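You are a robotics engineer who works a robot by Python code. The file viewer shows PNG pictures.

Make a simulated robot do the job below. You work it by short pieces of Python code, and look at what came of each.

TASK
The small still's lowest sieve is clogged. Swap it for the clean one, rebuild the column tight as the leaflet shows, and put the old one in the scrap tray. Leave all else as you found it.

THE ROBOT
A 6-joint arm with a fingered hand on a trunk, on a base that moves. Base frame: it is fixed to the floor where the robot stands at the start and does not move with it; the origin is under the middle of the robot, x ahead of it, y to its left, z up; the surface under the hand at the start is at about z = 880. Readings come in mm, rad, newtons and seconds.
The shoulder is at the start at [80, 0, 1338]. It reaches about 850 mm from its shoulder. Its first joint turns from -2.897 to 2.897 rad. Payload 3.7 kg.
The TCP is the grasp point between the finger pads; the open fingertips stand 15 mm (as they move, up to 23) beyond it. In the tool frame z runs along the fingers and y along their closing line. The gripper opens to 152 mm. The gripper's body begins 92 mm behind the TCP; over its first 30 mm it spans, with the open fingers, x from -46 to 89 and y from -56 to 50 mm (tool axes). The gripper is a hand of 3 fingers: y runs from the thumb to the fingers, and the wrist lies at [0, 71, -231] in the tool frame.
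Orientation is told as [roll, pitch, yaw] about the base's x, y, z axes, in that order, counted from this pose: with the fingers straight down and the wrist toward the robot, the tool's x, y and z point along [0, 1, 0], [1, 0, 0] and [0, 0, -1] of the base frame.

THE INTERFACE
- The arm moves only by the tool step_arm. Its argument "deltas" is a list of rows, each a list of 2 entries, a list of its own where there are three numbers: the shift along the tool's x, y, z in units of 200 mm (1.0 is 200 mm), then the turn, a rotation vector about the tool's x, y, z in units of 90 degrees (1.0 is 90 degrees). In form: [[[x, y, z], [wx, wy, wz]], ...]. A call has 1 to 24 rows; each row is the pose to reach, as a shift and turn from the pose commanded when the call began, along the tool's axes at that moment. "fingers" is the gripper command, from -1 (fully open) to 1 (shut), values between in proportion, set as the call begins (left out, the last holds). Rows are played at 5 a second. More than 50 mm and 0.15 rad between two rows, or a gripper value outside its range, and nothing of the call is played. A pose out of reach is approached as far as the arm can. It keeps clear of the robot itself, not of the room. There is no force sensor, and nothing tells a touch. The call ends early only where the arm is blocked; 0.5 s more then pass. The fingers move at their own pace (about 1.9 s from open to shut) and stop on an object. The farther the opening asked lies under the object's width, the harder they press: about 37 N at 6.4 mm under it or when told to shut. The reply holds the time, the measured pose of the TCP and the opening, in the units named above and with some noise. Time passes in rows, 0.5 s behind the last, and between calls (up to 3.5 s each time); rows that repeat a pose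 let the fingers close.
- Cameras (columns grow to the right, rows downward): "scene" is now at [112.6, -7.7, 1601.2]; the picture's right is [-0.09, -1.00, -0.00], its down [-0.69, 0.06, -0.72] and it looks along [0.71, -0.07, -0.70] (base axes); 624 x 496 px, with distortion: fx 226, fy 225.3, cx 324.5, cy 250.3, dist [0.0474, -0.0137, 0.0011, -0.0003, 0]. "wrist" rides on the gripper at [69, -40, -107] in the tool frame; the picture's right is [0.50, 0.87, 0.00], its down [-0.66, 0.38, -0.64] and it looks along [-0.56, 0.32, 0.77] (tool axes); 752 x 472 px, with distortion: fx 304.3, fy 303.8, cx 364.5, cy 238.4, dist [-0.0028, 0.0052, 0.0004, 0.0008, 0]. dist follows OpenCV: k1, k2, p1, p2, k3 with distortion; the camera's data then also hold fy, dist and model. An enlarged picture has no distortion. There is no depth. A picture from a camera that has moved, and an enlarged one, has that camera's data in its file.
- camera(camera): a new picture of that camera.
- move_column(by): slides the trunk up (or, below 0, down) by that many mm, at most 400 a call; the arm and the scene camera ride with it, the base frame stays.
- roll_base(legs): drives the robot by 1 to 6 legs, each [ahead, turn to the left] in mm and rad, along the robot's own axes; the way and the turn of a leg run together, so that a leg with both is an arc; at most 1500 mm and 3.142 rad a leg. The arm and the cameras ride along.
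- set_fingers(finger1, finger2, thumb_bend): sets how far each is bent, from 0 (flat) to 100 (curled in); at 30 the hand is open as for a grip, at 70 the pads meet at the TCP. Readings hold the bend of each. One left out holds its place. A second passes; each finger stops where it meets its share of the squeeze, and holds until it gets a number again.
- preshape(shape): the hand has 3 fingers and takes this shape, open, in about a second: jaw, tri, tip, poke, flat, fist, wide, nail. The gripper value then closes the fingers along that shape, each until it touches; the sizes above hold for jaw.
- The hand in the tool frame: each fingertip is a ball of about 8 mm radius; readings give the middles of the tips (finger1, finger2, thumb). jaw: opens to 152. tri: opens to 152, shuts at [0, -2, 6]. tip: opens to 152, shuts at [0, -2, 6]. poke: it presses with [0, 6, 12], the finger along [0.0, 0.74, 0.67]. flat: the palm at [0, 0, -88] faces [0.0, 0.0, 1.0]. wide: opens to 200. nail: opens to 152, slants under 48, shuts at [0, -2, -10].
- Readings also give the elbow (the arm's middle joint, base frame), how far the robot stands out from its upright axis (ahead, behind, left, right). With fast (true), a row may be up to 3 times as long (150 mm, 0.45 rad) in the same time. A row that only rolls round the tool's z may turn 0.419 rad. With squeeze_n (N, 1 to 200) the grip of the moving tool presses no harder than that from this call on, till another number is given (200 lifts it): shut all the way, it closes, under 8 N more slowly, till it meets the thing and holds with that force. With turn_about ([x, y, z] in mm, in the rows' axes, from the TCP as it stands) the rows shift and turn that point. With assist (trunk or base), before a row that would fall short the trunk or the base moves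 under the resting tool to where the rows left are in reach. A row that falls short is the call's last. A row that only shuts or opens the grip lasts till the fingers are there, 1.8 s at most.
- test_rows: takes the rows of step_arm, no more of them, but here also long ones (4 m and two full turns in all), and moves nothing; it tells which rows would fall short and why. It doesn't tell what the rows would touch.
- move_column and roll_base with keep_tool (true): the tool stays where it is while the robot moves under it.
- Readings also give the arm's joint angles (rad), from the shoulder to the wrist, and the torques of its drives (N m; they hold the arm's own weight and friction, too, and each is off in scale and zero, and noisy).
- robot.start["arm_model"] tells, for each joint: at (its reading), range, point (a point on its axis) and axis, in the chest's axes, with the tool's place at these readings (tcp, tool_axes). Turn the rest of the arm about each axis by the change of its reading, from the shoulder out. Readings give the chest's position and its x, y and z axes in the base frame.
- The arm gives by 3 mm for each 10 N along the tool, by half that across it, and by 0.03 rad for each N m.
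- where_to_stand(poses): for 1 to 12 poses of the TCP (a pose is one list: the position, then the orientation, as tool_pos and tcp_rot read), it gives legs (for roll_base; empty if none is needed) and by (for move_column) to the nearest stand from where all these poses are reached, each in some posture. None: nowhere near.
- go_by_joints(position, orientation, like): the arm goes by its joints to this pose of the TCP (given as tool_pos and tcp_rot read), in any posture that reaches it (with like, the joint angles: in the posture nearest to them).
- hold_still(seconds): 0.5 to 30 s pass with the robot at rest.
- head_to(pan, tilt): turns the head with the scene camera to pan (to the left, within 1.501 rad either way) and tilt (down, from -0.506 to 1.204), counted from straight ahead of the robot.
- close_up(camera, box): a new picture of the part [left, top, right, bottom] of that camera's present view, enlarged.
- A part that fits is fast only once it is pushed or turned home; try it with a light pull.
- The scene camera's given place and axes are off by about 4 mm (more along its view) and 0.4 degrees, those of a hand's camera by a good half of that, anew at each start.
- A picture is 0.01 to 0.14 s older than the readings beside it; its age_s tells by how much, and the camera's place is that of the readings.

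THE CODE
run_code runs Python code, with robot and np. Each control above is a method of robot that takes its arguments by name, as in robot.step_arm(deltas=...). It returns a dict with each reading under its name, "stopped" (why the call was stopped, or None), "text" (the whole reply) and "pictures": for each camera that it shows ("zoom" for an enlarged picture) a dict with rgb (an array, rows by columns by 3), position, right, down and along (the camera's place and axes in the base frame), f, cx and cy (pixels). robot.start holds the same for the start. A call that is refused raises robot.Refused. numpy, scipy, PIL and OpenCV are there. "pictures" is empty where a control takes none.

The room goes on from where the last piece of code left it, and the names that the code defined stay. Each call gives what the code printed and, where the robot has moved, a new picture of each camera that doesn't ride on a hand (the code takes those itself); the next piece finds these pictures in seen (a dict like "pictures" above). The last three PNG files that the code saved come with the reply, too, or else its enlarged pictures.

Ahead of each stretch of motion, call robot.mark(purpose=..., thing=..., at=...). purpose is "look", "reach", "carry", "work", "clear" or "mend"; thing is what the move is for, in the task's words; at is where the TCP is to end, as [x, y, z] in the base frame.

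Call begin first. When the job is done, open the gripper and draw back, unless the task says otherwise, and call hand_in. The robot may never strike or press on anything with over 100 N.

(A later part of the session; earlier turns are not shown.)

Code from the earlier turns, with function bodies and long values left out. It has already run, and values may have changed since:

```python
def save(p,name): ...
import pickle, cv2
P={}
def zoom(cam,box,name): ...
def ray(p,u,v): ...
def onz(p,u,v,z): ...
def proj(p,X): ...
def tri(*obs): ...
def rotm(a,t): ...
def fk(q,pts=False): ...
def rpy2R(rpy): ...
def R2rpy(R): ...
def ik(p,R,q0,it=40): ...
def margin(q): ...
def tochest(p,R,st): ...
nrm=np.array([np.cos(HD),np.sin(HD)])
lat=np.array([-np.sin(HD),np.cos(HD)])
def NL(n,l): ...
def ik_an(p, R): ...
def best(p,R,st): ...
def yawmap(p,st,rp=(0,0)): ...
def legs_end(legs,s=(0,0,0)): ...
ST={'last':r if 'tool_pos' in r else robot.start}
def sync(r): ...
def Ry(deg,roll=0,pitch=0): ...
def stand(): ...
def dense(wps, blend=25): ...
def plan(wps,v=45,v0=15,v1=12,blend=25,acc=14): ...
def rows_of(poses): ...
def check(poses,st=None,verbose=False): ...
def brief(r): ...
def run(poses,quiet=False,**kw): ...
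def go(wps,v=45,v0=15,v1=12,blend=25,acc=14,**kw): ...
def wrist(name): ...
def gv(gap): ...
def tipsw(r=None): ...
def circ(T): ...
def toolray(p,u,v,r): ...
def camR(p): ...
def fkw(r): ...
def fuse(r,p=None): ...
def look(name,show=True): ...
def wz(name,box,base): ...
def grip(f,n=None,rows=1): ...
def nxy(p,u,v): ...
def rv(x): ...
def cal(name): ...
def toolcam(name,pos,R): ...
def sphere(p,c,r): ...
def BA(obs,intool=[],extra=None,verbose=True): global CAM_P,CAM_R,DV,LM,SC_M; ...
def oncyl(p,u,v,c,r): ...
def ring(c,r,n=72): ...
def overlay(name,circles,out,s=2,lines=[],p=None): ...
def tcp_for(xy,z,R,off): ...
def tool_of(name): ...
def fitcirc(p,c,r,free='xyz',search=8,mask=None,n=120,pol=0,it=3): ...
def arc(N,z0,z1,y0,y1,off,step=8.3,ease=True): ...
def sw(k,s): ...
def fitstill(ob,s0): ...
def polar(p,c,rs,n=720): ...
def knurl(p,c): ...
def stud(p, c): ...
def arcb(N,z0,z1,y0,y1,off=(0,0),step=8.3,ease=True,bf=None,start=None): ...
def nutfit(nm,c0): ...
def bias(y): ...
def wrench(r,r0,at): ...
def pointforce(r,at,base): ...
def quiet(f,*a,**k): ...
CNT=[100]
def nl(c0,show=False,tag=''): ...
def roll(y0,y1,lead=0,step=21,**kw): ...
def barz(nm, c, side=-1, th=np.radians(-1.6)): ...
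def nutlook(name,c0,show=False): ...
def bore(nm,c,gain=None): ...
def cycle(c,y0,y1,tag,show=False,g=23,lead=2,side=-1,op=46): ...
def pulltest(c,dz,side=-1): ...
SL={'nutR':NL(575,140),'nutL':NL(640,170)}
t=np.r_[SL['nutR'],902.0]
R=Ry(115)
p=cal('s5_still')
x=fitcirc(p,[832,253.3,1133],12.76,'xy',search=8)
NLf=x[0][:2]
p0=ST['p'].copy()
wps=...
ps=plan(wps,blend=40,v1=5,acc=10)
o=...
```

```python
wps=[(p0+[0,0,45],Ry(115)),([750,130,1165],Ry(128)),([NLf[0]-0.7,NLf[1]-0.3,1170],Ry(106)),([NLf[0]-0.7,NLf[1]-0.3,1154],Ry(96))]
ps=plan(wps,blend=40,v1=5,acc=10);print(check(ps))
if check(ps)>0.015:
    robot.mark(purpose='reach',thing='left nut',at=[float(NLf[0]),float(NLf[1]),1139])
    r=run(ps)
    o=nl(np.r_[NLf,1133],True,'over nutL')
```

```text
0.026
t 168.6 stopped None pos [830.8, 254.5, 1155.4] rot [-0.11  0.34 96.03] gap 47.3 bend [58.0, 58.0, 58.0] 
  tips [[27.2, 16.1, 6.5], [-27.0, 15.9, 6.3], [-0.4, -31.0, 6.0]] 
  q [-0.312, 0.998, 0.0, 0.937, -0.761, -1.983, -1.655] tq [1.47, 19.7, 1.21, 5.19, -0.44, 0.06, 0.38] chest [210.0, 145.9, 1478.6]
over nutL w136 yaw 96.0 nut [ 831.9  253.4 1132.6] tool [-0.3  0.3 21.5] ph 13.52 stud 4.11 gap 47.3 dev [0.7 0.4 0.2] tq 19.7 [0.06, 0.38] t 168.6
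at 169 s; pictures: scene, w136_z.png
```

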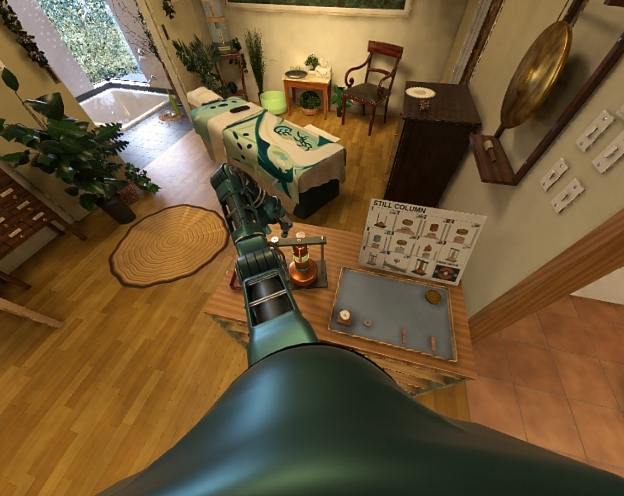

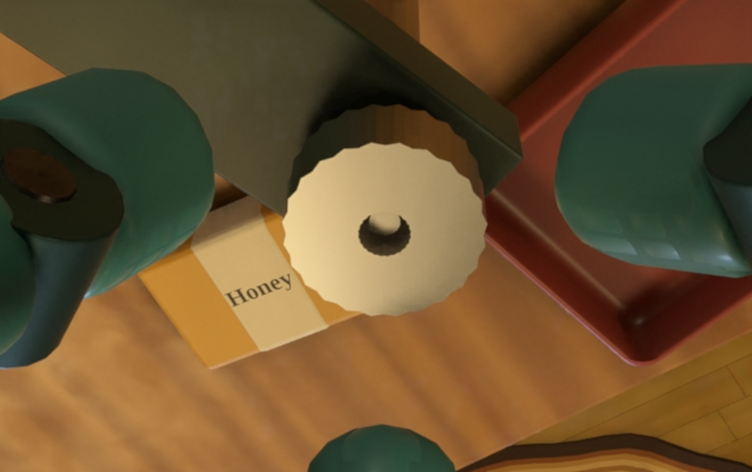

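```python
p0=ST['p'].copy()
r=run([(p0+[0.1,0.1,-7],Ry(94)),(p0+[0.2,0.2,-12.5],Ry(92)),(p0+[0.2,0.2,-15.7],Ry(91))],quiet=True)
c=np.array([831.9,253.4,1133]);o=nl(c,False,'at')
print(r['joint torques'])
if 5.0<o[1][2]<7.5 and np.abs(o[1][:2]).max()<2:
    robot.mark(purpose='work',thing='left nut',at=[832,253,1139])
    r=grip(gv(21.5));o=nl(c,False,'shut')
    r=roll(91,128.5,step=8);o=nl(c,True,'turned');print(r['fingertips'],r['joint torques'])
```

```text
at w137 yaw 91.2 nut [ 832.3  252.4 1132.8] tool [-0.5  0.3  5.7] ph 13.54 stud 2.95 gap 47.3 dev [ 0.6 -1.   0.2] tq 20.03 [-0.04, 0.35] t 169.5
[1.62, 20.03, 1.23, 4.58, -0.62, -0.04, 0.35]
t 171.7 stopped None pos [831.3, 252.7, 1138.5] rot [ 0.    0.4  91.27] gap 26.2 bend [66.0, 66.0, 64.0] 
  tips [[16.1, 9.6, 4.1], [-15.6, 9.1, 4.2], [-0.5, -17.3, 3.8]] 
  q [-0.309, 1.014, 0.0, 0.845, -0.74, -1.981, -1.536] tq [1.32, 21.98, 1.06, 6.1, -0.87, 0.17, 0.43] chest [210.3, 145.6, 1478.5]
shut w138 yaw 91.3 nut [ 832.4  253.  1133.3] tool [-0.4  0.4  5.4] ph 9.47 stud 2.93 gap 26.2 dev [ 0.9 -0.4  0.4] tq 21.98 [0.17, 0.43] t 171.7
turned w139 yaw 128.8 nut [ 831.   253.1 1133.8] tool [-0.2  0.4  5.4] ph 0.55 stud 2.95 gap 26.2 dev [-0.1 -0.3  0.9] tq 20.94 [1.1, 0.58] t 173.1
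[[16.1, 9.6, 4.1], [-15.6, 9.1, 4.2], [-0.5, -17.3, 3.8]] [0.37, 20.94, 0.87, 6.8, -0.38, 1.1, 0.58]
at 173 s; pictures: scene, w139_z.png
```

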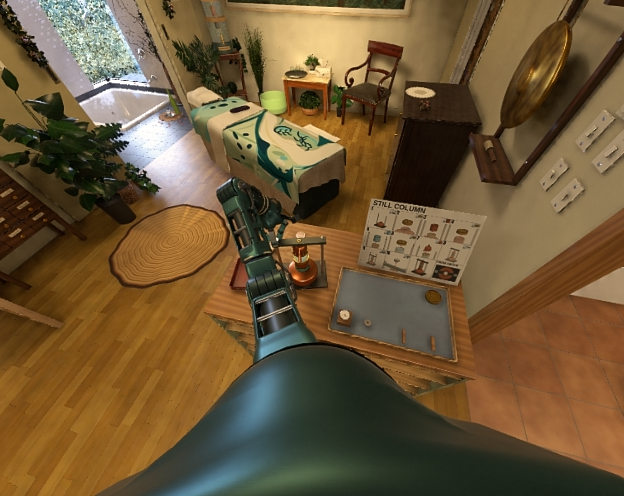

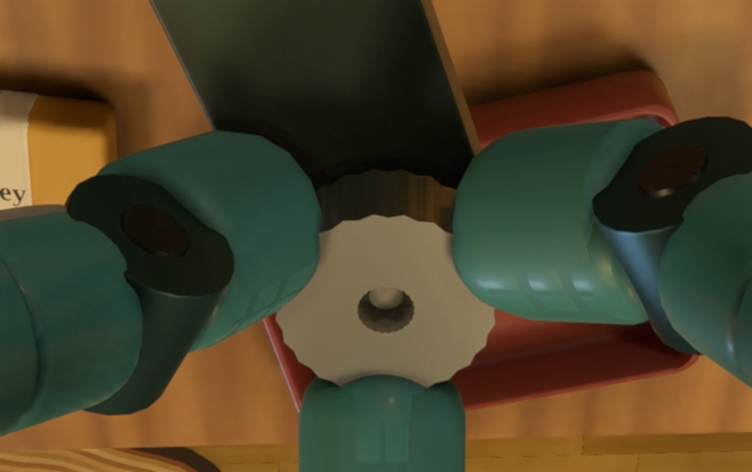

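```python
r=roll(128.5,178);o=nl(c,False,'end')
def cycle(c,y0,y1,tag,show=False,g=23,lead=2,op=46,step=22.5):
    r=roll(y1,y0,lead=lead,fingers=gv(op),step=step);ro=circ(np.array(r['fingertips']))[1]
    if ro<26: raise RuntimeError(f'fingers did not open: {ro}')
    r=roll(y0,y1,lead=4,fingers=gv(g),step=step);o=nl(c,show,tag=tag);print('     open r %.1f'%ro,[t[2] for t in r['fingertips']]);return o
for i in range(7):
    o=cycle(c,91,178,f'end{i}',i==6);c=0.5*c+0.5*o[0]
    if np.abs(o[1][:2]).max()>3 or not 0<o[1][2]<8: break
```

```text
end w140 yaw 178.6 nut [ 830.5  253.  1133.6] tool [-0.3  0.6  5.6] ph 4.22 stud 4.82 gap 26.0 dev [-0.2 -0.4  0.8] tq 19.62 [1.22, 0.62] t 174.1
end0 w141 yaw 178.2 nut [ 829.9  253.6 1133.6] tool [-0.2 -0.1  6.4] ph 14.51 stud 4.93 gap 25.2 dev [-1.4  0.3  1.7] tq 18.08 [1.18, 0.61] t 179.8
     open r 31.2 [4.3, 5.2, 5.6]
end1 w142 yaw 178.2 nut [ 830.7  253.  1134. ] tool [-0.3  0.6  5.9] ph 12.06 stud 5.89 gap 28.5 dev [ 0.1 -0.4  1.7] tq 18.32 [0.81, 0.59] t 185.3
     open r 31.1 [3.0, 2.6, 3.6]
end2 w143 yaw 178.1 nut [ 830.3  253.1 1133.9] tool [-0.6 -0.3  6.2] ph 10.14 stud 6.12 gap 27.7 dev [-1.3 -0.5  1.8] tq 18.95 [1.03, 0.46] t 190.4
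     open r 31.1 [3.6, 3.9, 3.7]
end3 w144 yaw 178.3 nut [ 834.2  244.9 1141.3] tool [ 7.8 -4.  -0.4] ph 7.93 stud 1.29 gap 28.2 dev [-0.7 -0.3  2.5] tq 19.12 [1.8, 0.57] t 195.8
     open r 31.3 [4.5, 3.0, 4.3]
at 196 s; pictures: scene, 327_zoom.png, 331_zoom.png, 335_zoom.png
```

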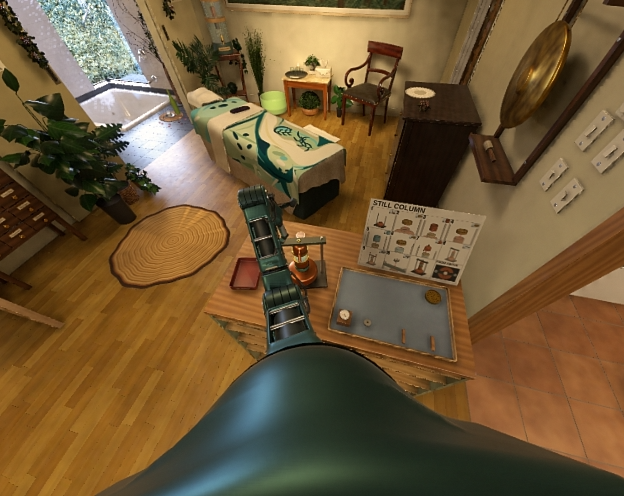

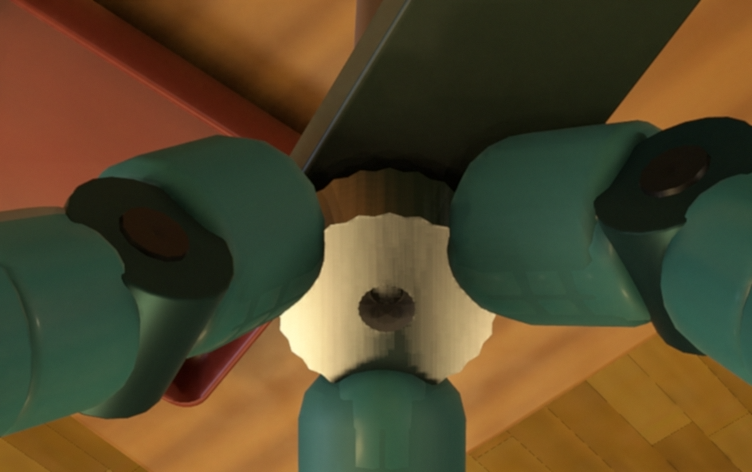

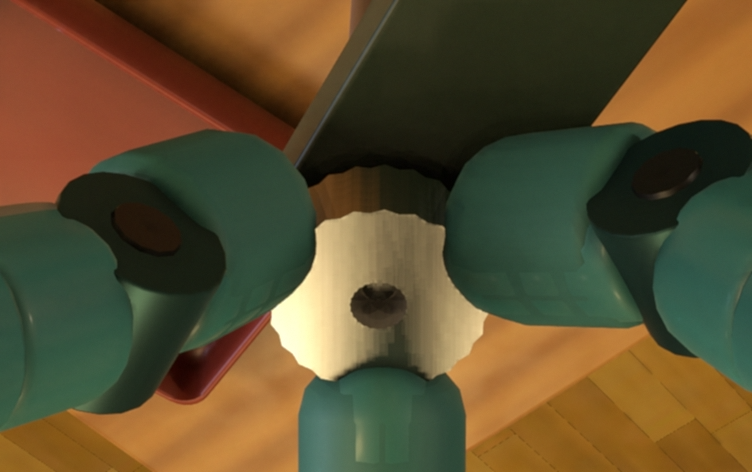

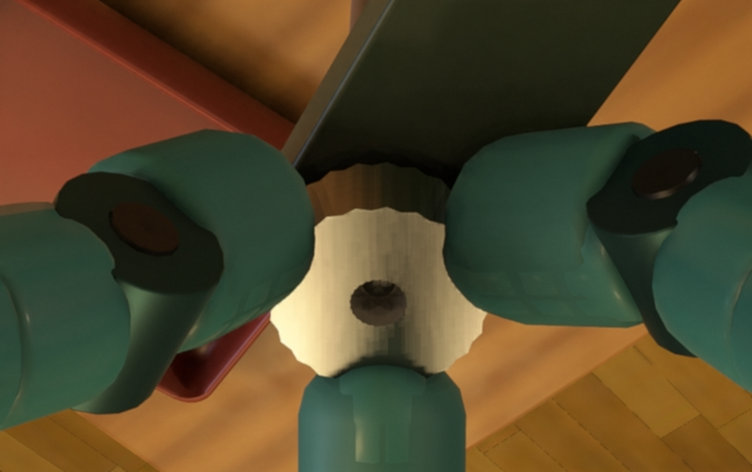

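```python
def nutfit(nm,c0,rad=45):
    p=cal(nm);g=cv2.GaussianBlur(p['rgb'].astype(np.float32).mean(2),(0,0),3)
    u0,v0=proj(p,c0)[0]
    k=np.zeros((71,91),np.float32);cv2.ellipse(k,(45,35),(42,33),0,0,360,1,-1);k2=np.zeros_like(k);cv2.ellipse(k2,(45,35),(27,21),0,0,360,1,-1);k-=k2;k/=k.sum();k-=k2/k2.sum()
    resp=cv2.filter2D(np.log(g+10),-1,k)
    yy,xx=np.mgrid[:g.shape[0],:g.shape[1]];resp[(xx-u0)**2+(yy-v0)**2>rad**2]=-999
    v,u=np.unravel_index(resp.argmax(),resp.shape)
    c=fitcirc(p,onz(p,u,v,c0[2]),3.28,'xy',search=8,pol=1)[0]
    o=fitcirc(p,c[:3],12.76,'xyz',search=6)
    c2=fitcirc(p,o[0][:3],3.28,'xy',search=5,pol=1)[0]
    tl=p['tR'].T@(c2[:3]-p['tp']);kn=knurl(p,c2);sd=stud(p,c2)
    print('   nut',c2[:3],o[1:],'in tool',tl,'knurl',kn[1:],'stud',sd)
    return c2[:3],tl,kn[2],sd[0]
c=nutfit('w144_z',np.array([830.5,253,1134.2]))[0]
r=run([(ST['p']+[0,0,0],ST['R']),(ST['p']+[0.3,0,-1.0],ST['R'])],quiet=True,fingers=gv(46))
for i in range(9):
    o=cycle(c,91,178,f'end{i}',i==8,lead=0 if i==0 else 2);c=0.5*c+0.5*o[0]
    if np.abs(o[1][:2]).max()>3 or not 0<o[1][2]<8: break
```

```text
nut [ 830.971  253.111 1134.48 ] (0.79, 0.47) in tool [-0.397 -0.452  6.332] knurl (0.139, 8.82) stud (np.float64(3.45), (0.22, 0.1))
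end0 w145 yaw 178.4 nut [ 830.9  253.8 1134.6] tool [0.1 0.1 4.3] ph 8.0 stud 1.5 gap 25.4 dev [-0.5  0.9  1.7] tq 19.48 [1.74, 0.73] t 201.4
     open r 31.6 [5.3, 3.3, 4.8]
end1 w146 yaw 178.3 nut [ 831.2  253.  1134.8] tool [-0.3 -0.3  3.9] ph 7.21 stud 1.5 gap 25.6 dev [-0.6 -0.2  1.4] tq 18.35 [1.21, 0.46] t 207.1
     open r 31.3 [5.5, 5.4, 5.2]
end2 w147 yaw 178.2 nut [ 830.4  253.  1135.5] tool [ 0.5 -0.1  2.9] ph 7.18 stud 1.5 gap 26.2 dev [-1.1  0.5  1.1] tq 20.62 [1.96, 0.37] t 212.9
     open r 30.9 [5.4, 4.2, 5.2]
end3 w148 yaw 178.4 nut [ 830.6  252.6 1136.2] tool [0.2 0.4 2.4] ph 8.66 stud 4.26 gap 28.8 dev [-0.5 -0.3  1.3] tq 18.87 [1.67, 0.38] t 218.0
     open r 31.4 [3.1, 2.8, 4.3]
end4 w149 yaw 178.5 nut [ 830.   253.4 1135.7] tool [0.1 0.3 2.8] ph 7.42 stud 4.7 gap 26.7 dev [-1.2  0.4  1.2] tq 16.76 [1.14, 0.36] t 223.2
     open r 30.6 [3.6, 3.9, 4.1]
end5 w150 yaw 178.2 nut [ 831.   253.2 1135.8] tool [ 0.  -0.   2.1] ph 7.81 stud 4.85 gap 28.4 dev [-0.5  0.2  0.5] tq 18.64 [1.58, 0.51] t 228.6
     open r 30.9 [4.1, 4.2, 4.1]
end6 w151 yaw 178.2 nut [ 831.3  253.1 1136.4] tool [-0.1 -0.   1.6] ph 8.24 stud 6.63 gap 27.4 dev [-0.3 -0.1  0.7] tq 19.51 [1.82, 0.42] t 233.8
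     open r 31.0 [4.7, 3.4, 3.7]
end7 w152 yaw 178.4 nut [ 830.9  253.4 1136.3] tool [0.  1.  2.1] ph 9.9 stud 6.64 gap 24.9 dev [0.4 0.3 1.2] tq 17.41 [0.62, 0.34] t 238.9
     open r 31.0 [5.2, 5.1, 5.1]
end8 w153 yaw 178.5 nut [ 831.1  253.8 1136.8] tool [ 0.1 -0.3  1.7] ph 8.91 stud 6.95 gap 29.2 dev [-0.6  0.8  1.1] tq 18.58 [1.54, 0.47] t 244.6
     open r 31.2 [4.1, 2.6, 3.1]
at 245 s; pictures: scene, w153_z.png
```

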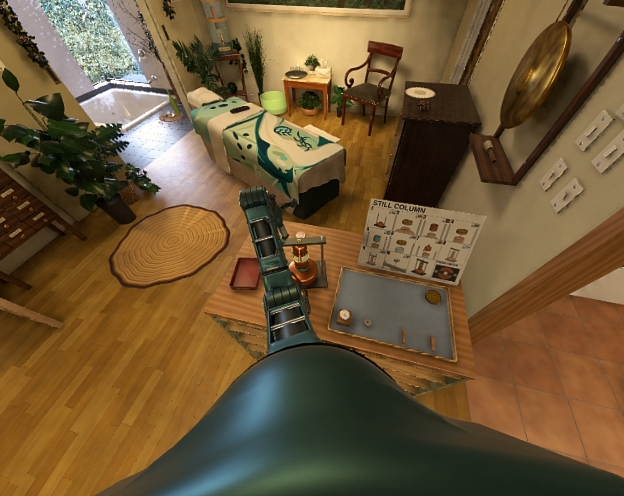

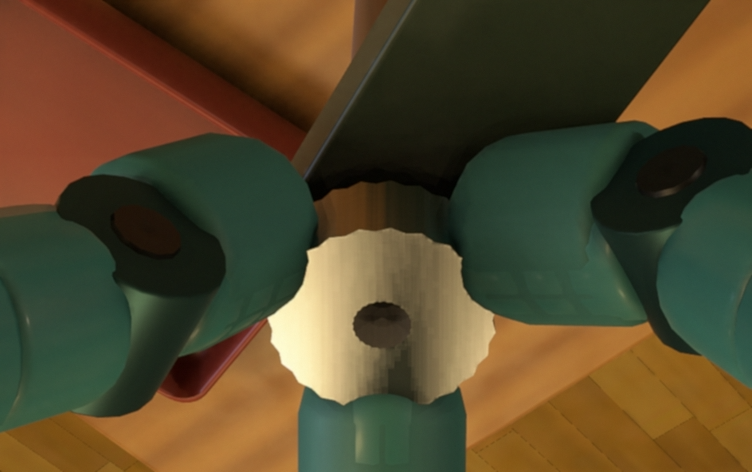

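```python
r=run([(ST['p']+[0,0,0],ST['R']),(ST['p']+[0,0,2.0],ST['R'])],quiet=True,fingers=gv(46))
o=cycle(c,91,178,'end',False,lead=0);c=o[0]
def lift(c,dz):
    r0=ST['last'];z0=P[f'w{CNT[0]}']['tp'][2]
    r=run([(ST['p']+[0,0,dz],ST['R'])],quiet=True);o=nl(c+[0,0,dz/2],False,'pull')
    rise=P[f'w{CNT[0]}']['tp'][2]-z0;dt=np.array(r['joint torques'])-r0['joint torques'];print('   rise %.1f'%rise,'dtq',dt[[1,3]].round(1));return o,rise
o,rise=lift(c,4.0);save(P[f'w{CNT[0]}_z'],'a.png')
```

```text
end w154 yaw 178.1 nut [ 830.6  253.6 1136.8] tool [-0.1  0.3  3.5] ph 7.72 stud 1.5 gap 26.6 dev [-0.6  0.5  1. ] tq 17.59 [1.01, 0.52] t 251.3
     open r 31.4 [5.0, 4.2, 4.0]
pull w155 yaw 177.9 nut [ 830.3  253.  1136.4] tool [-0.2  0.3  4.4] ph 7.86 stud 1.5 gap 26.3 dev [-0.9 -0.2 -2.5] tq 20.46 [0.82, 0.47] t 252.0
   rise 0.4 dtq [2.9 1.2]
at 252 s; pictures: scene, a.png
```

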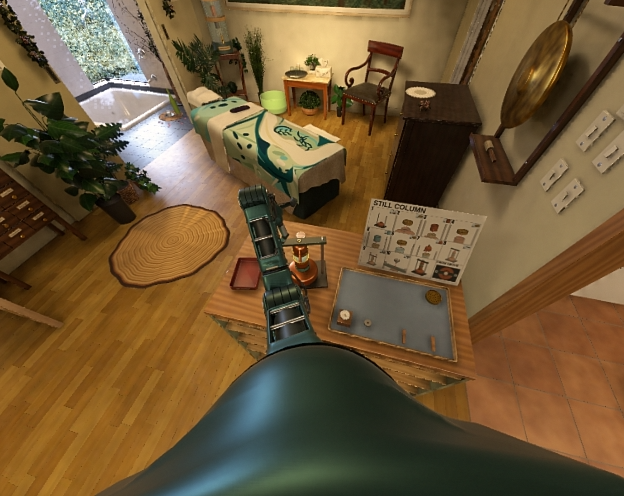

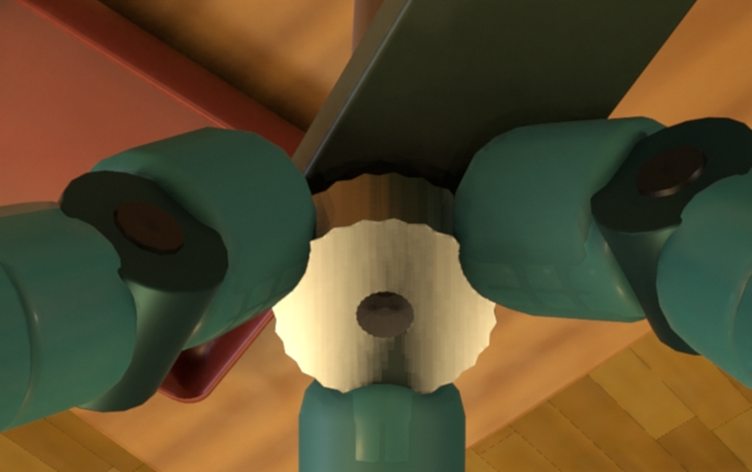

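```python
r=run([(ST['p']+[0,0,-2.0],ST['R']),(ST['p']+[0,0,-3.6],ST['R'])],quiet=True,fingers=gv(46))
o=cycle(c,91,178,'end',False,lead=0)
o=cycle(c,91,178,'end',False);c=o[0]
o,rise=lift(c,4.0);save(P[f'w{CNT[0]}_z'],'a.png')
```

```text
end w156 yaw 178.2 nut [ 830.4  253.7 1137.2] tool [-0.4  0.2  3.5] ph 9.66 stud 1.5 gap 29.1 dev [-0.9  0.3  0.9] tq 17.96 [0.96, 0.34] t 257.2
     open r 31.5 [4.3, 3.1, 2.5]
end w157 yaw 178.2 nut [ 830.7  253.2 1137.8] tool [-0.6  0.3  3. ] ph 8.64 stud 1.5 gap 28.3 dev [-0.5 -0.5  1.1] tq 17.78 [0.88, 0.4] t 262.5
     open r 31.6 [3.2, 3.5, 4.2]
pull w158 yaw 178.0 nut [ 830.4  253.4 1137.1] tool [-0.5  0.4  3.5] ph 9.06 stud 1.5 gap 28.5 dev [-0.8 -0.1 -3.1] tq 22.63 [1.16, 0.35] t 263.2
   rise -0.1 dtq [4.8 2.2]
at 263 s; pictures: scene, a.png
```

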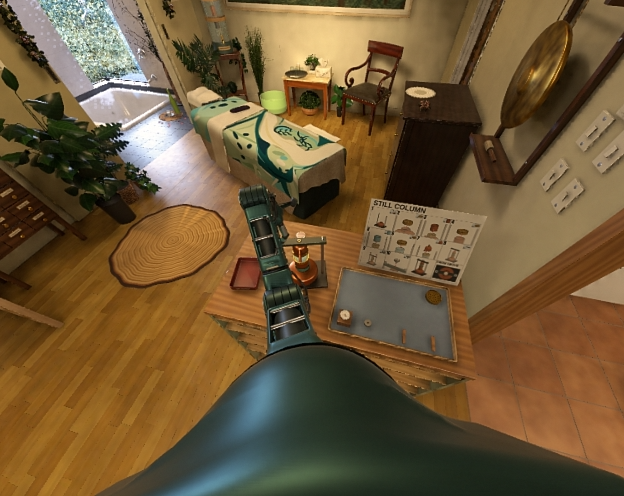

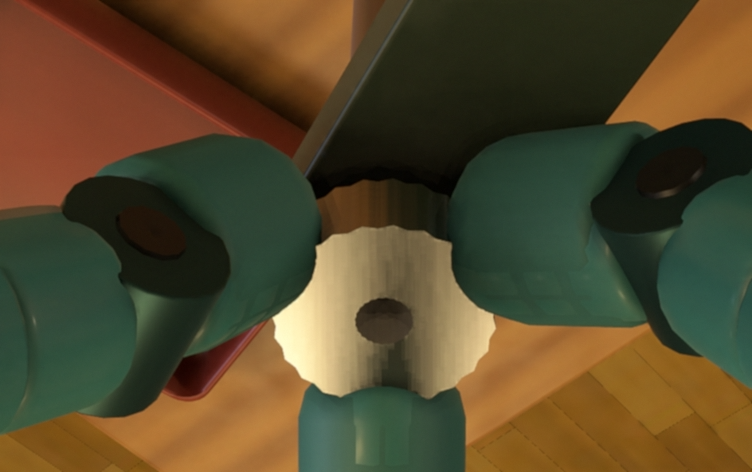

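```python
r=run([(ST['p']+[0,0,-2.0],ST['R']),(ST['p']+[0,0,-3.3],ST['R'])],quiet=True,fingers=gv(46))
o=cycle(c,91,178,'end',False,lead=0)
o=cycle(c,91,178,'end',False);c=o[0]
o,rise=lift(c,3.5);save(P[f'w{CNT[0]}_z'],'a.png')
```

```text
end w159 yaw 178.4 nut [ 831.3  253.1 1139.1] tool [-1.  -0.3  3.3] ph 8.92 stud 6.83 gap 26.7 dev [-0.5 -0.9  2. ] tq 17.05 [0.74, 0.53] t 268.9
     open r 30.9 [5.1, 3.9, 3.5]
end w160 yaw 178.3 nut [ 831.7  253.7 1138.5] tool [-0.7  0.4  4.8] ph 10.32 stud 1.5 gap 25.9 dev [ 0.5 -0.1  2.9] tq 18.14 [1.2, 0.54] t 274.6
     open r 31.2 [5.1, 4.0, 4.8]
pull w161 yaw 178.3 nut [ 831.3  254.  1140.2] tool [-0.8  0.3  4.9] ph 10.21 stud 1.5 gap 25.7 dev [0.  0.1 1.2] tq 19.26 [0.91, 0.56] t 275.2
   rise 1.7 dtq [ 1.1 -0.3]
at 275 s; pictures: scene, a.png
```

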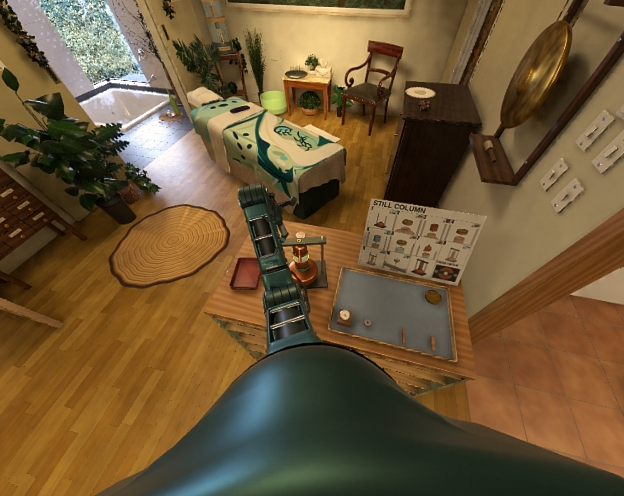

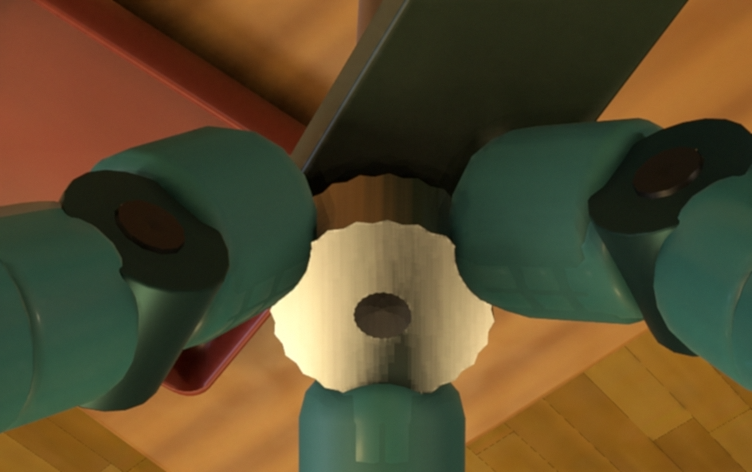

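```python
o,rise=lift(c+[0,0,2],4.0)
if rise>2.3:
    SL['nutL']=NL(640,150);t=np.r_[SL['nutL'],0];R=Ry(125);p0=ST['p'].copy()
    t[2]=896.6+o[1][2]+1.5-1.0
    wps=[(p0+[0,0,26],Ry(177)),([735,170,1160],Ry(150)),([t[0]+5,t[1]+8,975],R),(t,R)]
    ps=plan(wps,blend=18,v0=6,acc=9,v1=3);print(check(ps),t)
    if check(ps)>0.02:
        robot.mark(purpose='carry',thing='left nut',at=[float(t[0]),float(t[1]),903])
        r=run(ps)
        o=nl(np.r_[SL['nutL'],898],True,'on mat')
```

```text
pull w162 yaw 178.1 nut [ 831.4  255.4 1144.7] tool [-0.7  0.2  4.5] ph 10.07 stud 7.3 gap 25.9 dev [0.  1.7 1.3] tq 17.26 [0.44, 0.36] t 276.0
   rise 4.1 dtq [-2.  -0.1]
0.069 [654.008 -66.135 901.582]
t 280.0 stopped None pos [655.5, -68.2, 902.2] rot [ -0.11  -0.06 125.13] gap 25.6 bend [66.0, 66.0, 63.0] 
  tips [[15.3, 8.8, 4.8], [-14.6, 8.7, 4.6], [-0.3, -18.6, 4.8]] 
  q [0.456, 0.187, 0.0, 1.454, -0.37, -1.04, -2.541] tq [0.28, 11.99, 1.01, 5.18, -0.43, 0.52, 0.37] chest [209.5, 145.6, 1480.1]
on mat w163 yaw 125.1 nut [656.3 -67.6 899.3] tool [-0.5 -0.4  4. ] ph 2.62 stud 6.82 gap 25.6 dev [ 1.7 -1.5  1.7] tq 11.99 [0.52, 0.37] t 280.0
at 280 s; pictures: scene, w163_z.png
```

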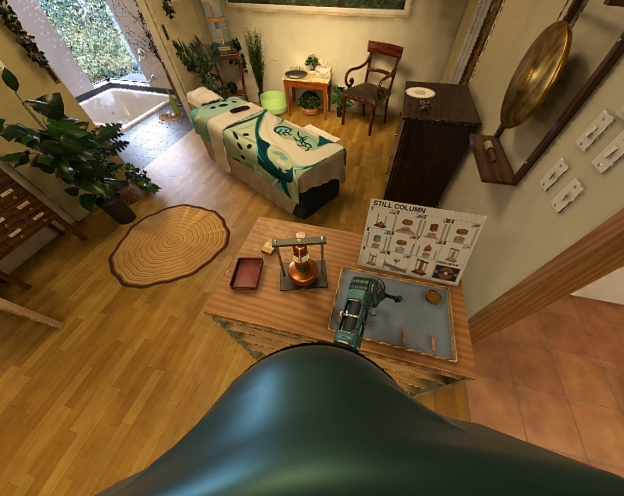

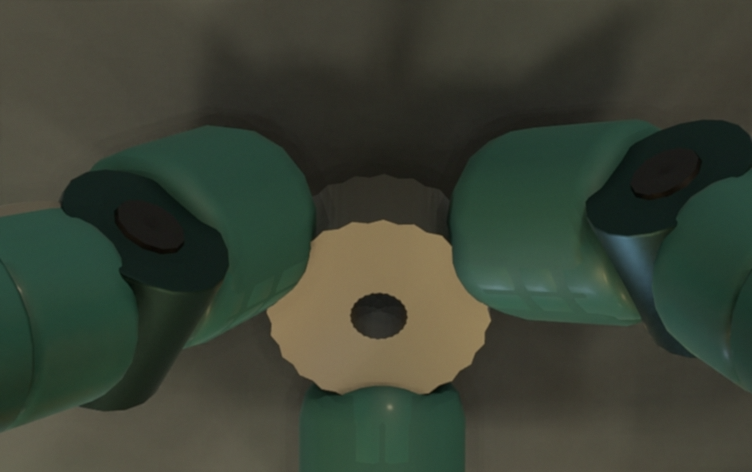

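```python
robot.mark(purpose='clear',thing='left nut',at=[655,-67,940])
r=run([(ST['p']+[0,0,-0.8],ST['R'])]*3,quiet=True,fingers=gv(46))
o=nl(np.r_[SL['nutL'],897],False,'released');NUTL_MAT=(o[0].copy(),ST['p'].copy(),o[1].copy())
p=zoom('scene',[272,228,328,280],'s6_top')
p=zoom('scene',[392,318,448,362],'s6_rest')
p=cal('s2_mat')
for n,uv in (('r1 far',(330.5,320.5)),('r1 near',(329,375)),('r2 far',(449,347)),('r2 near',(450.5,404)),('rimF1',(300,390)),('rimF2',(480,432)),('rimB',(300,104)),('rimL',(40,200)),('rimR',(530,300))):
    X=onz(p,*uv,891.5);print(n,X,'n %.1f l %.1f'%(X[:2]@nrm,X[:2]@lat))
print(fitcirc(p,onz(p,454,180,895),29.3,'xy'))
for zt in (1479,1450,1420,1390):
    st=(209.3,145.3,0.009,zt);B=NL(563,-45)
    print(zt,'bar pick',check([([821,171,1123],Ry(171))],st),check([([821,171,1160],Ry(171))],st),'bar place',check([([B[0],B[1],906],Ry(-26))],st),check([([B[0],B[1],950],Ry(-26))],st),
      'A',[check([([829,171,z],Ry(92))],st) for z in (1045,1100,1130)])
```

```text
released w164 yaw 125.2 nut [656.5 -65.9 896.9] tool [-0.7  0.   5.2] ph 2.76 stud 6.76 gap 44.2 dev [ 1.9 -0.3  1.4] tq 11.28 [0.51, 0.29] t 281.5
r1 far [ 552.136 -184.151  891.5  ] n 582.0 l 5.3
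r1 near [ 507.693 -168.263  891.5  ] n 534.8 l 5.9
r2 far [ 518.902 -278.761  891.5  ] n 581.3 l -95.0
r2 near [ 474.054 -261.767  891.5  ] n 533.4 l -93.5
rimF1 [ 498.601 -140.149  891.5  ] n 517.1 l 29.5
rimF2 [ 450.534 -277.332  891.5  ] n 516.2 l -115.9
rimB [ 767.326 -222.805  891.5  ] n 798.1 l 38.7
rimL [692.36   53.887 891.5  ] n 637.3 l 276.0
rimR [ 550.334 -366.526  891.5  ] n 639.6 l -167.8
(array([ 666.73 , -342.868,  895.   ,   29.3  ]), 0.5, 1.0)
1479 bar pick 0.048 0.033 bar place 0.165 -0.107 A [0.266, 0.122, 0.057]
1450 bar pick 0.036 0.022 bar place -0.035 -0.225 A [0.185, 0.06, 0.002]
1420 bar pick 0.024 0.01 bar place -0.17 -0.33 A [0.113, 0.002, -0.049]
1390 bar pick 0.013 -0.0 bar place -0.283 -0.424 A [0.049, -0.049, -0.094]
at 282 s; pictures: scene, s6_top.png, s6_rest.png
```

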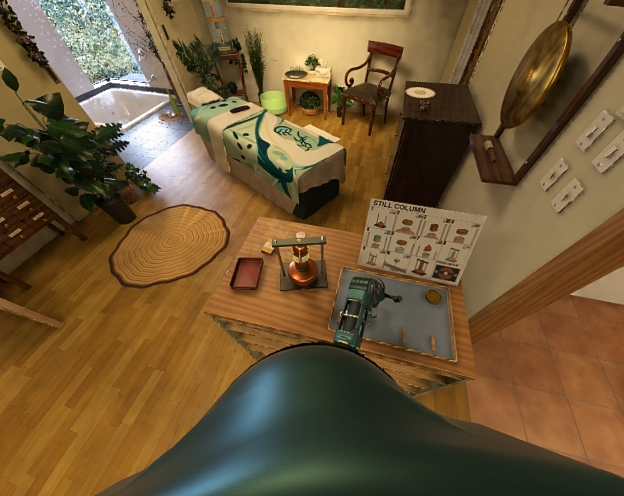

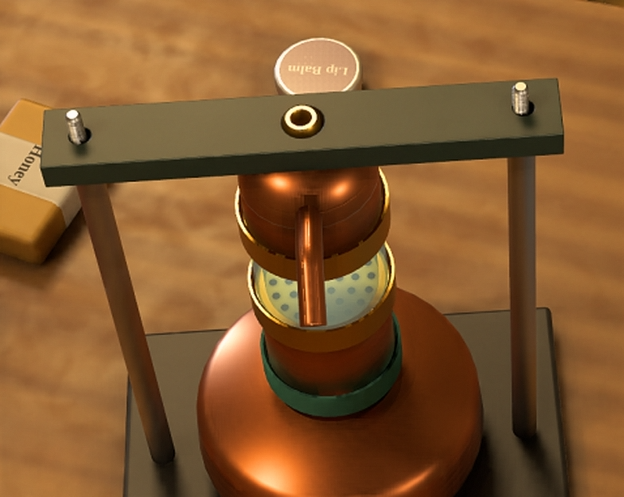

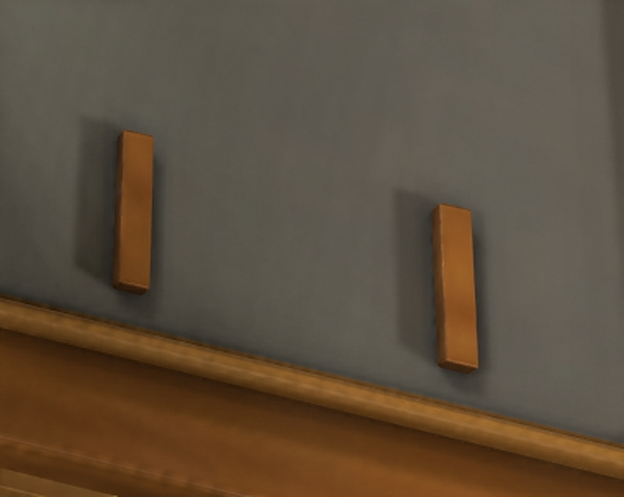

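```python
p=cal('w1_top')
for uv in ((411,157),(416,186),(455,139),(468,165),(509,78),(534,98)):
    o_,d=ray(p,*uv);X=o_+d*(170.7-o_[1])/d[1];print(uv,X-[832,0,0])
p=cal('s6_top')
cs={k:onz(p,*uv,1118) for k,uv in dict(FL=(42,169),BL=(43,109),BR=(556,79),FR=(564,135)).items()}
print(cs);d=(cs['FL']+cs['BL']-cs['FR']-cs['BR'])/2;print('bar centre',sum(cs.values())/4,'len',np.linalg.norm(d),'ang',np.degrees(np.arctan2(d[1],d[0]))-90)
sL=onz(p,72,114,1130.2);sR=onz(p,520,87,1130.2);print(sL,sR,(sL+sR)/2,np.degrees(np.arctan2(*(sL-sR)[1::-1]))-90,onz(p,301,117,1121))
Cc=(sL+sR)/2
for n,uv,r_ in [('cap seam',(300,228),25.5),('top sieve top',(290,259),29.3),('bot',(293,277),29.3),('mid top',(297,326),29.3),('mid bot',(299,348),29.3),('low top',(330,397),29.3),('low bot',(333,417),29.3)]: print(n,oncyl(p,*uv,Cc,r_))
overlay('w1_top',[((832,170.7,z),r_) for z,r_ in ((1068,25.5),(1085,25.5),(1095,24),(1100,21),(1105,16))],'a.png',s=2)
B=NL(568,-45)
for y in range(-30,111,10):
    print(y,[check([([B[0],B[1],z],Ry(y))]) for z in (906,920,935,950,980)])
```

```text
(411, 157) [ -26.382  170.7   1088.673]
(416, 186) [ -25.055  170.7   1098.644]
(455, 139) [ -41.571  170.7   1088.786]
(468, 165) [ -42.652  170.7   1098.678]
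(509, 78) [ -64.028  170.7   1076.434]
(534, 98) [ -68.675  170.7   1086.261]
{'FL': array([ 816.821,  265.629, 1118.   ]), 'BL': array([ 845.465,  266.1  , 1118.   ]), 'BR': array([ 839.528,   74.464, 1118.   ]), 'FR': array([ 812.207,   74.598, 1118.   ])}
bar centre [ 828.505  170.198 1118.   ] len 191.406471132819 ang -1.5794678773641948
[ 831.452  253.017 1130.2  ] [ 826.734   89.353 1130.2  ] [ 829.093  171.185 1130.2  ] -1.6513356623987079 [ 828.762  170.608 1121.   ]
cap seam [ 803.891  175.076 1086.111]
top sieve top [ 801.26   180.341 1070.621]
bot [ 801.237  180.269 1058.802]
mid top [ 801.762  181.745 1024.603]
mid bot [ 802.007  182.358 1008.489]
low top [799.83  172.666 973.222]
low bot [799.828 172.612 957.399]
-30 [-9.0, 0.095, -0.012, -0.093, -0.225]
-20 [0.213, 0.091, 0.005, -0.067, -0.188]
-10 [0.193, 0.108, 0.035, -0.029, -0.139]
0 [0.212, 0.143, 0.08, 0.023, -0.078]
10 [0.253, 0.194, 0.137, 0.086, -0.008]
20 [0.311, 0.259, 0.207, 0.159, 0.07]
30 [0.383, 0.335, 0.286, 0.241, 0.155]
40 [0.465, 0.42, 0.373, 0.329, 0.245]
50 [0.556, 0.511, 0.466, 0.421, 0.337]
60 [0.651, 0.607, 0.561, 0.516, 0.429]
70 [0.747, 0.702, 0.655, 0.609, 0.518]
80 [0.82, 0.789, 0.745, 0.697, 0.602]
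90 [0.622, 0.595, 0.568, 0.543, 0.497]
100 [0.403, 0.382, 0.362, 0.343, 0.308]
110 [0.164, 0.151, 0.139, 0.128, 0.108]
at 282 s; pictures: a.png
```

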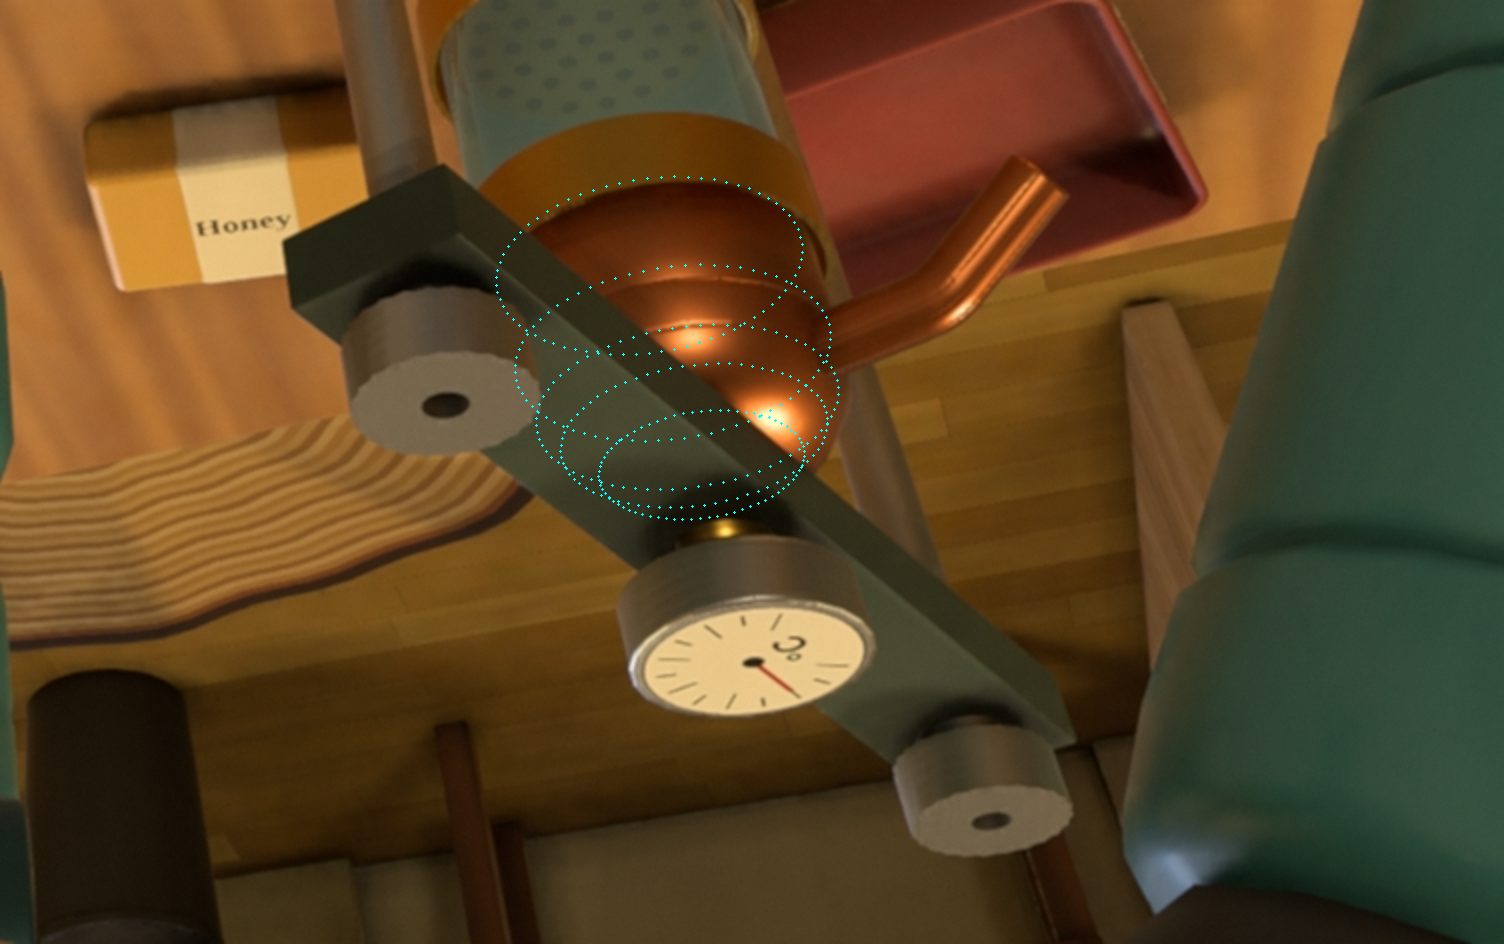

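```python
p0=ST['p'].copy();G=np.array([820.0,185.7])
wps=[(p0+[0,0,45],Ry(125)),([735,100,1150],Ry(152)),([G[0],G[1],1168],Ry(172)),([G[0],G[1],1150],Ry(173.5))]
ps=plan(wps,blend=35,v1=5,acc=10);print(check(ps),check([([G[0],G[1],1121],Ry(174))]))
if check(ps)>0.01:
    robot.mark(purpose='reach',thing='clamp bar',at=[820,186,1122])
    r=run(ps[:3],quiet=True) if False else None
    r=run(ps,fingers=gv(76))
    look('w170')
    print(tipsw())
```

```text
0.023 0.026
t 284.6 stopped None pos [819.1, 185.5, 1150.2] rot [  0.11   0.17 173.61] gap 75.2 bend [50.0, 50.0, 51.0] 
  tips [[39.7, 23.4, 6.1], [-40.0, 22.9, 5.5], [-0.7, -45.4, 6.5]] 
  q [-0.098, 0.679, 0.0, 1.606, -0.143, -1.597, -2.978] tq [1.12, 16.18, 1.04, 5.14, -0.06, 0.66, 0.25] chest [209.5, 145.5, 1480.1]
w170 fused [ 819.437  186.354 1150.895] cmd [ 820.   185.7 1150. ] dev [-0.563  0.654  0.895] spread [0.248 0.685 0.546] rot dev [-0.153 -0.126  0.074] 
   tip circle (array([ 818.999,  186.398, 1144.86 ]), 45.86112969899384) in tool (array([-0.008,  0.455,  6.033]), 45.860284406095325)
[[ 791.441  148.639 1144.109]
 [ 800.812  227.788 1144.551]
 [ 864.313  181.125 1143.835]]
at 285 s; pictures: scene, w170.png
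```

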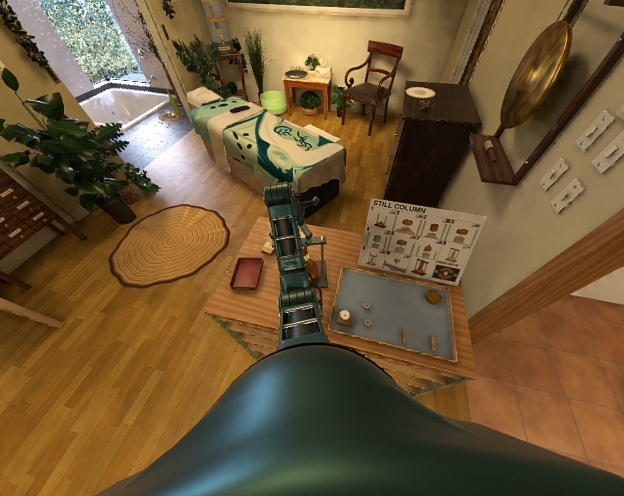

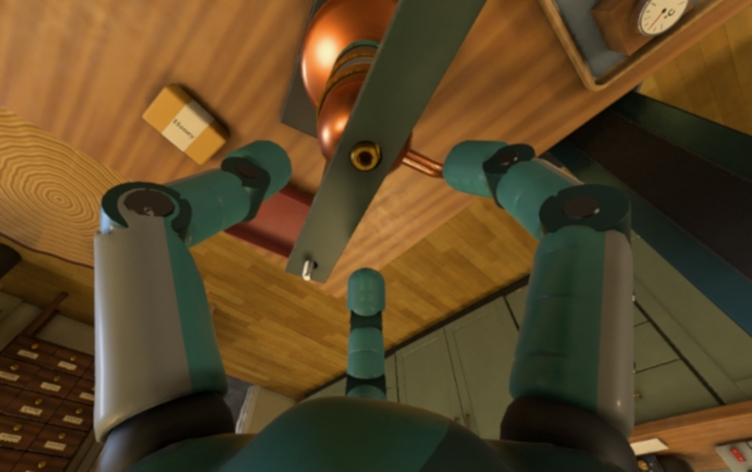

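```python
wz('w170_z',[270,130,420,300],'w170');p=cal('w170')
print(onz(p,365.5,157,1121),onz(p,286,271,1118),onz(p,325,283,1118),onz(p,398,3,1118),onz(p,484,3,1118))
r=go([([G[0]+0.3,G[1]-0.3,1121.2],Ry(174))],v=11,v0=10,v1=4,acc=4)
print(pointforce(r,tipsw()[0],np.array([1.1,16.6,0,5.0,-0.1,0.62,0.33])))
r=grip(1,20)
look('w171');print(tipsw())
```

```text
[ 827.459  169.873 1121.   ] [ 842.723  265.715 1118.   ] [ 815.38  266.4  1118.  ] [ 840.092  111.827 1118.   ] [ 811.574   99.462 1118.   ]
t 285.9 stopped None pos [820.1, 184.7, 1121.6] rot [  0.11   0.29 173.78] gap 75.2 bend [50.0, 50.0, 51.0] 
  tips [[39.7, 23.4, 6.1], [-40.0, 22.9, 5.5], [-0.7, -45.4, 6.5]] 
  q [-0.093, 0.635, 0.0, 1.573, -0.134, -1.515, -2.976] tq [0.86, 15.45, 1.22, 4.86, -0.17, 0.7, 0.41] chest [209.6, 145.6, 1480.1]
(array([ 0.462,  0.058, -1.537]), array([2.764]))
t 287.8 stopped None pos [819.6, 184.6, 1122.0] rot [  0.23   0.29 173.89] gap 36.2 bend [62.0, 60.0, 59.0] 
  tips [[21.2, 12.4, 6.9], [-23.2, 13.0, 6.3], [0.3, -30.0, 7.1]] 
  q [-0.093, 0.635, 0.0, 1.573, -0.134, -1.517, -2.978] tq [1.09, 16.4, 0.8, 4.16, -0.05, 0.59, 0.43] chest [209.2, 145.5, 1480.1]
w171 fused [ 819.651  185.174 1122.977] cmd [ 820.3  185.4 1121.2] dev [-0.649 -0.226  1.777] spread [0.131 0.415 0.691] rot dev [-0.205 -0.247 -0.019] 
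   tip circle (array([ 822.695,  186.051, 1116.216]), 27.139055092157967) in tool (array([-1.211, -2.904,  6.767]), 27.137895416091474)
[[ 805.046  164.809 1115.123]
 [ 809.171  209.023 1115.542]
 [ 849.43   181.078 1115.051]]
at 288 s; pictures: scene, w170_z.png, w171.png
```

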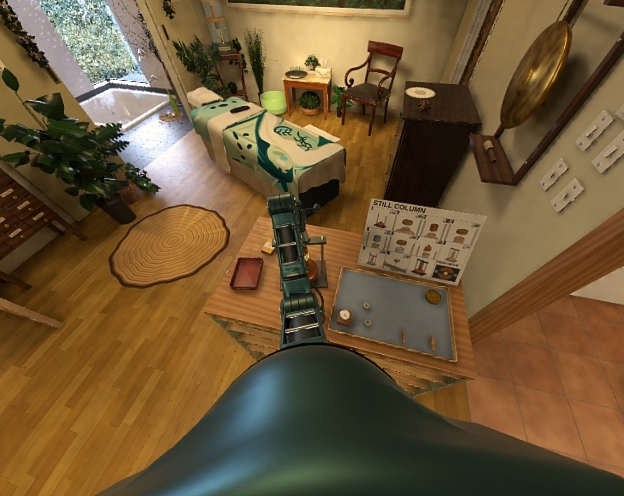

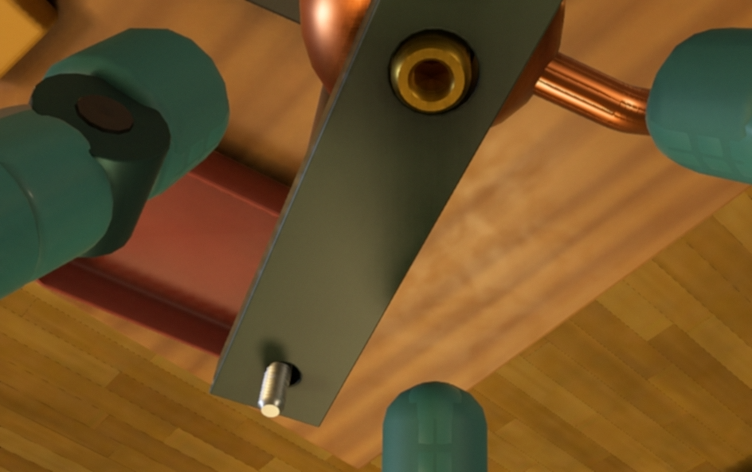

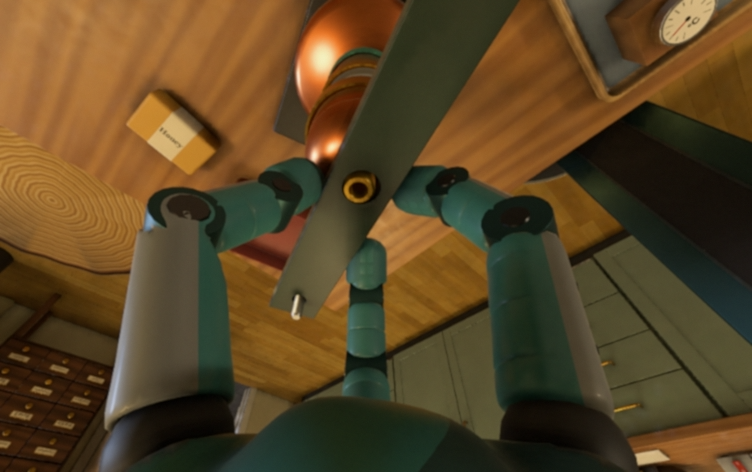

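```python
robot.mark(purpose='carry',thing='clamp bar',at=[530,-228,906])
BAR_PICK=(ST['p'].copy(),ST['R'].copy())
r=go([(ST['p']+[0,0,12],ST['R'])],v=4,v0=3,v1=3,acc=1)
look('w172');print(tipsw());print(pointforce(r,tipsw().mean(0),np.array([1.1,16.2,0,4.9,-0.1,0.64,0.35])))
```

```text
t 289.3 stopped None pos [816.9, 186.9, 1131.5] rot [  0.11  -0.29 174.18] gap 26.6 bend [69.0, 66.0, 57.0] 
  tips [[8.9, 5.4, 5.1], [-11.0, 7.4, 8.6], [0.4, -33.1, 6.3]] 
  q [-0.094, 0.649, 0.0, 1.588, -0.134, -1.553, -2.981] tq [2.42, 19.77, 1.09, 6.25, -0.54, 2.48, 0.3] chest [208.1, 146.6, 1480.0]
w172 fused [ 816.737  186.89  1132.56 ] cmd [ 820.3  185.4 1133.2] dev [-3.563  1.49  -0.64 ] spread [0.257 0.129 0.752] rot dev [-0.126  0.222  0.116] 
   tip circle (array([ 829.129,  188.541, 1125.867]), 21.183376491489643) in tool (array([ -2.917, -12.179,   6.667]), 21.18206197735312)
[[ 810.599  178.586 1126.445]
 [ 810.609  198.581 1122.915]
 [ 849.756  183.136 1125.035]]
(array([ 7.19 , -1.447,  1.977]), array([0.427]))
at 289 s; pictures: scene, w172.png
```

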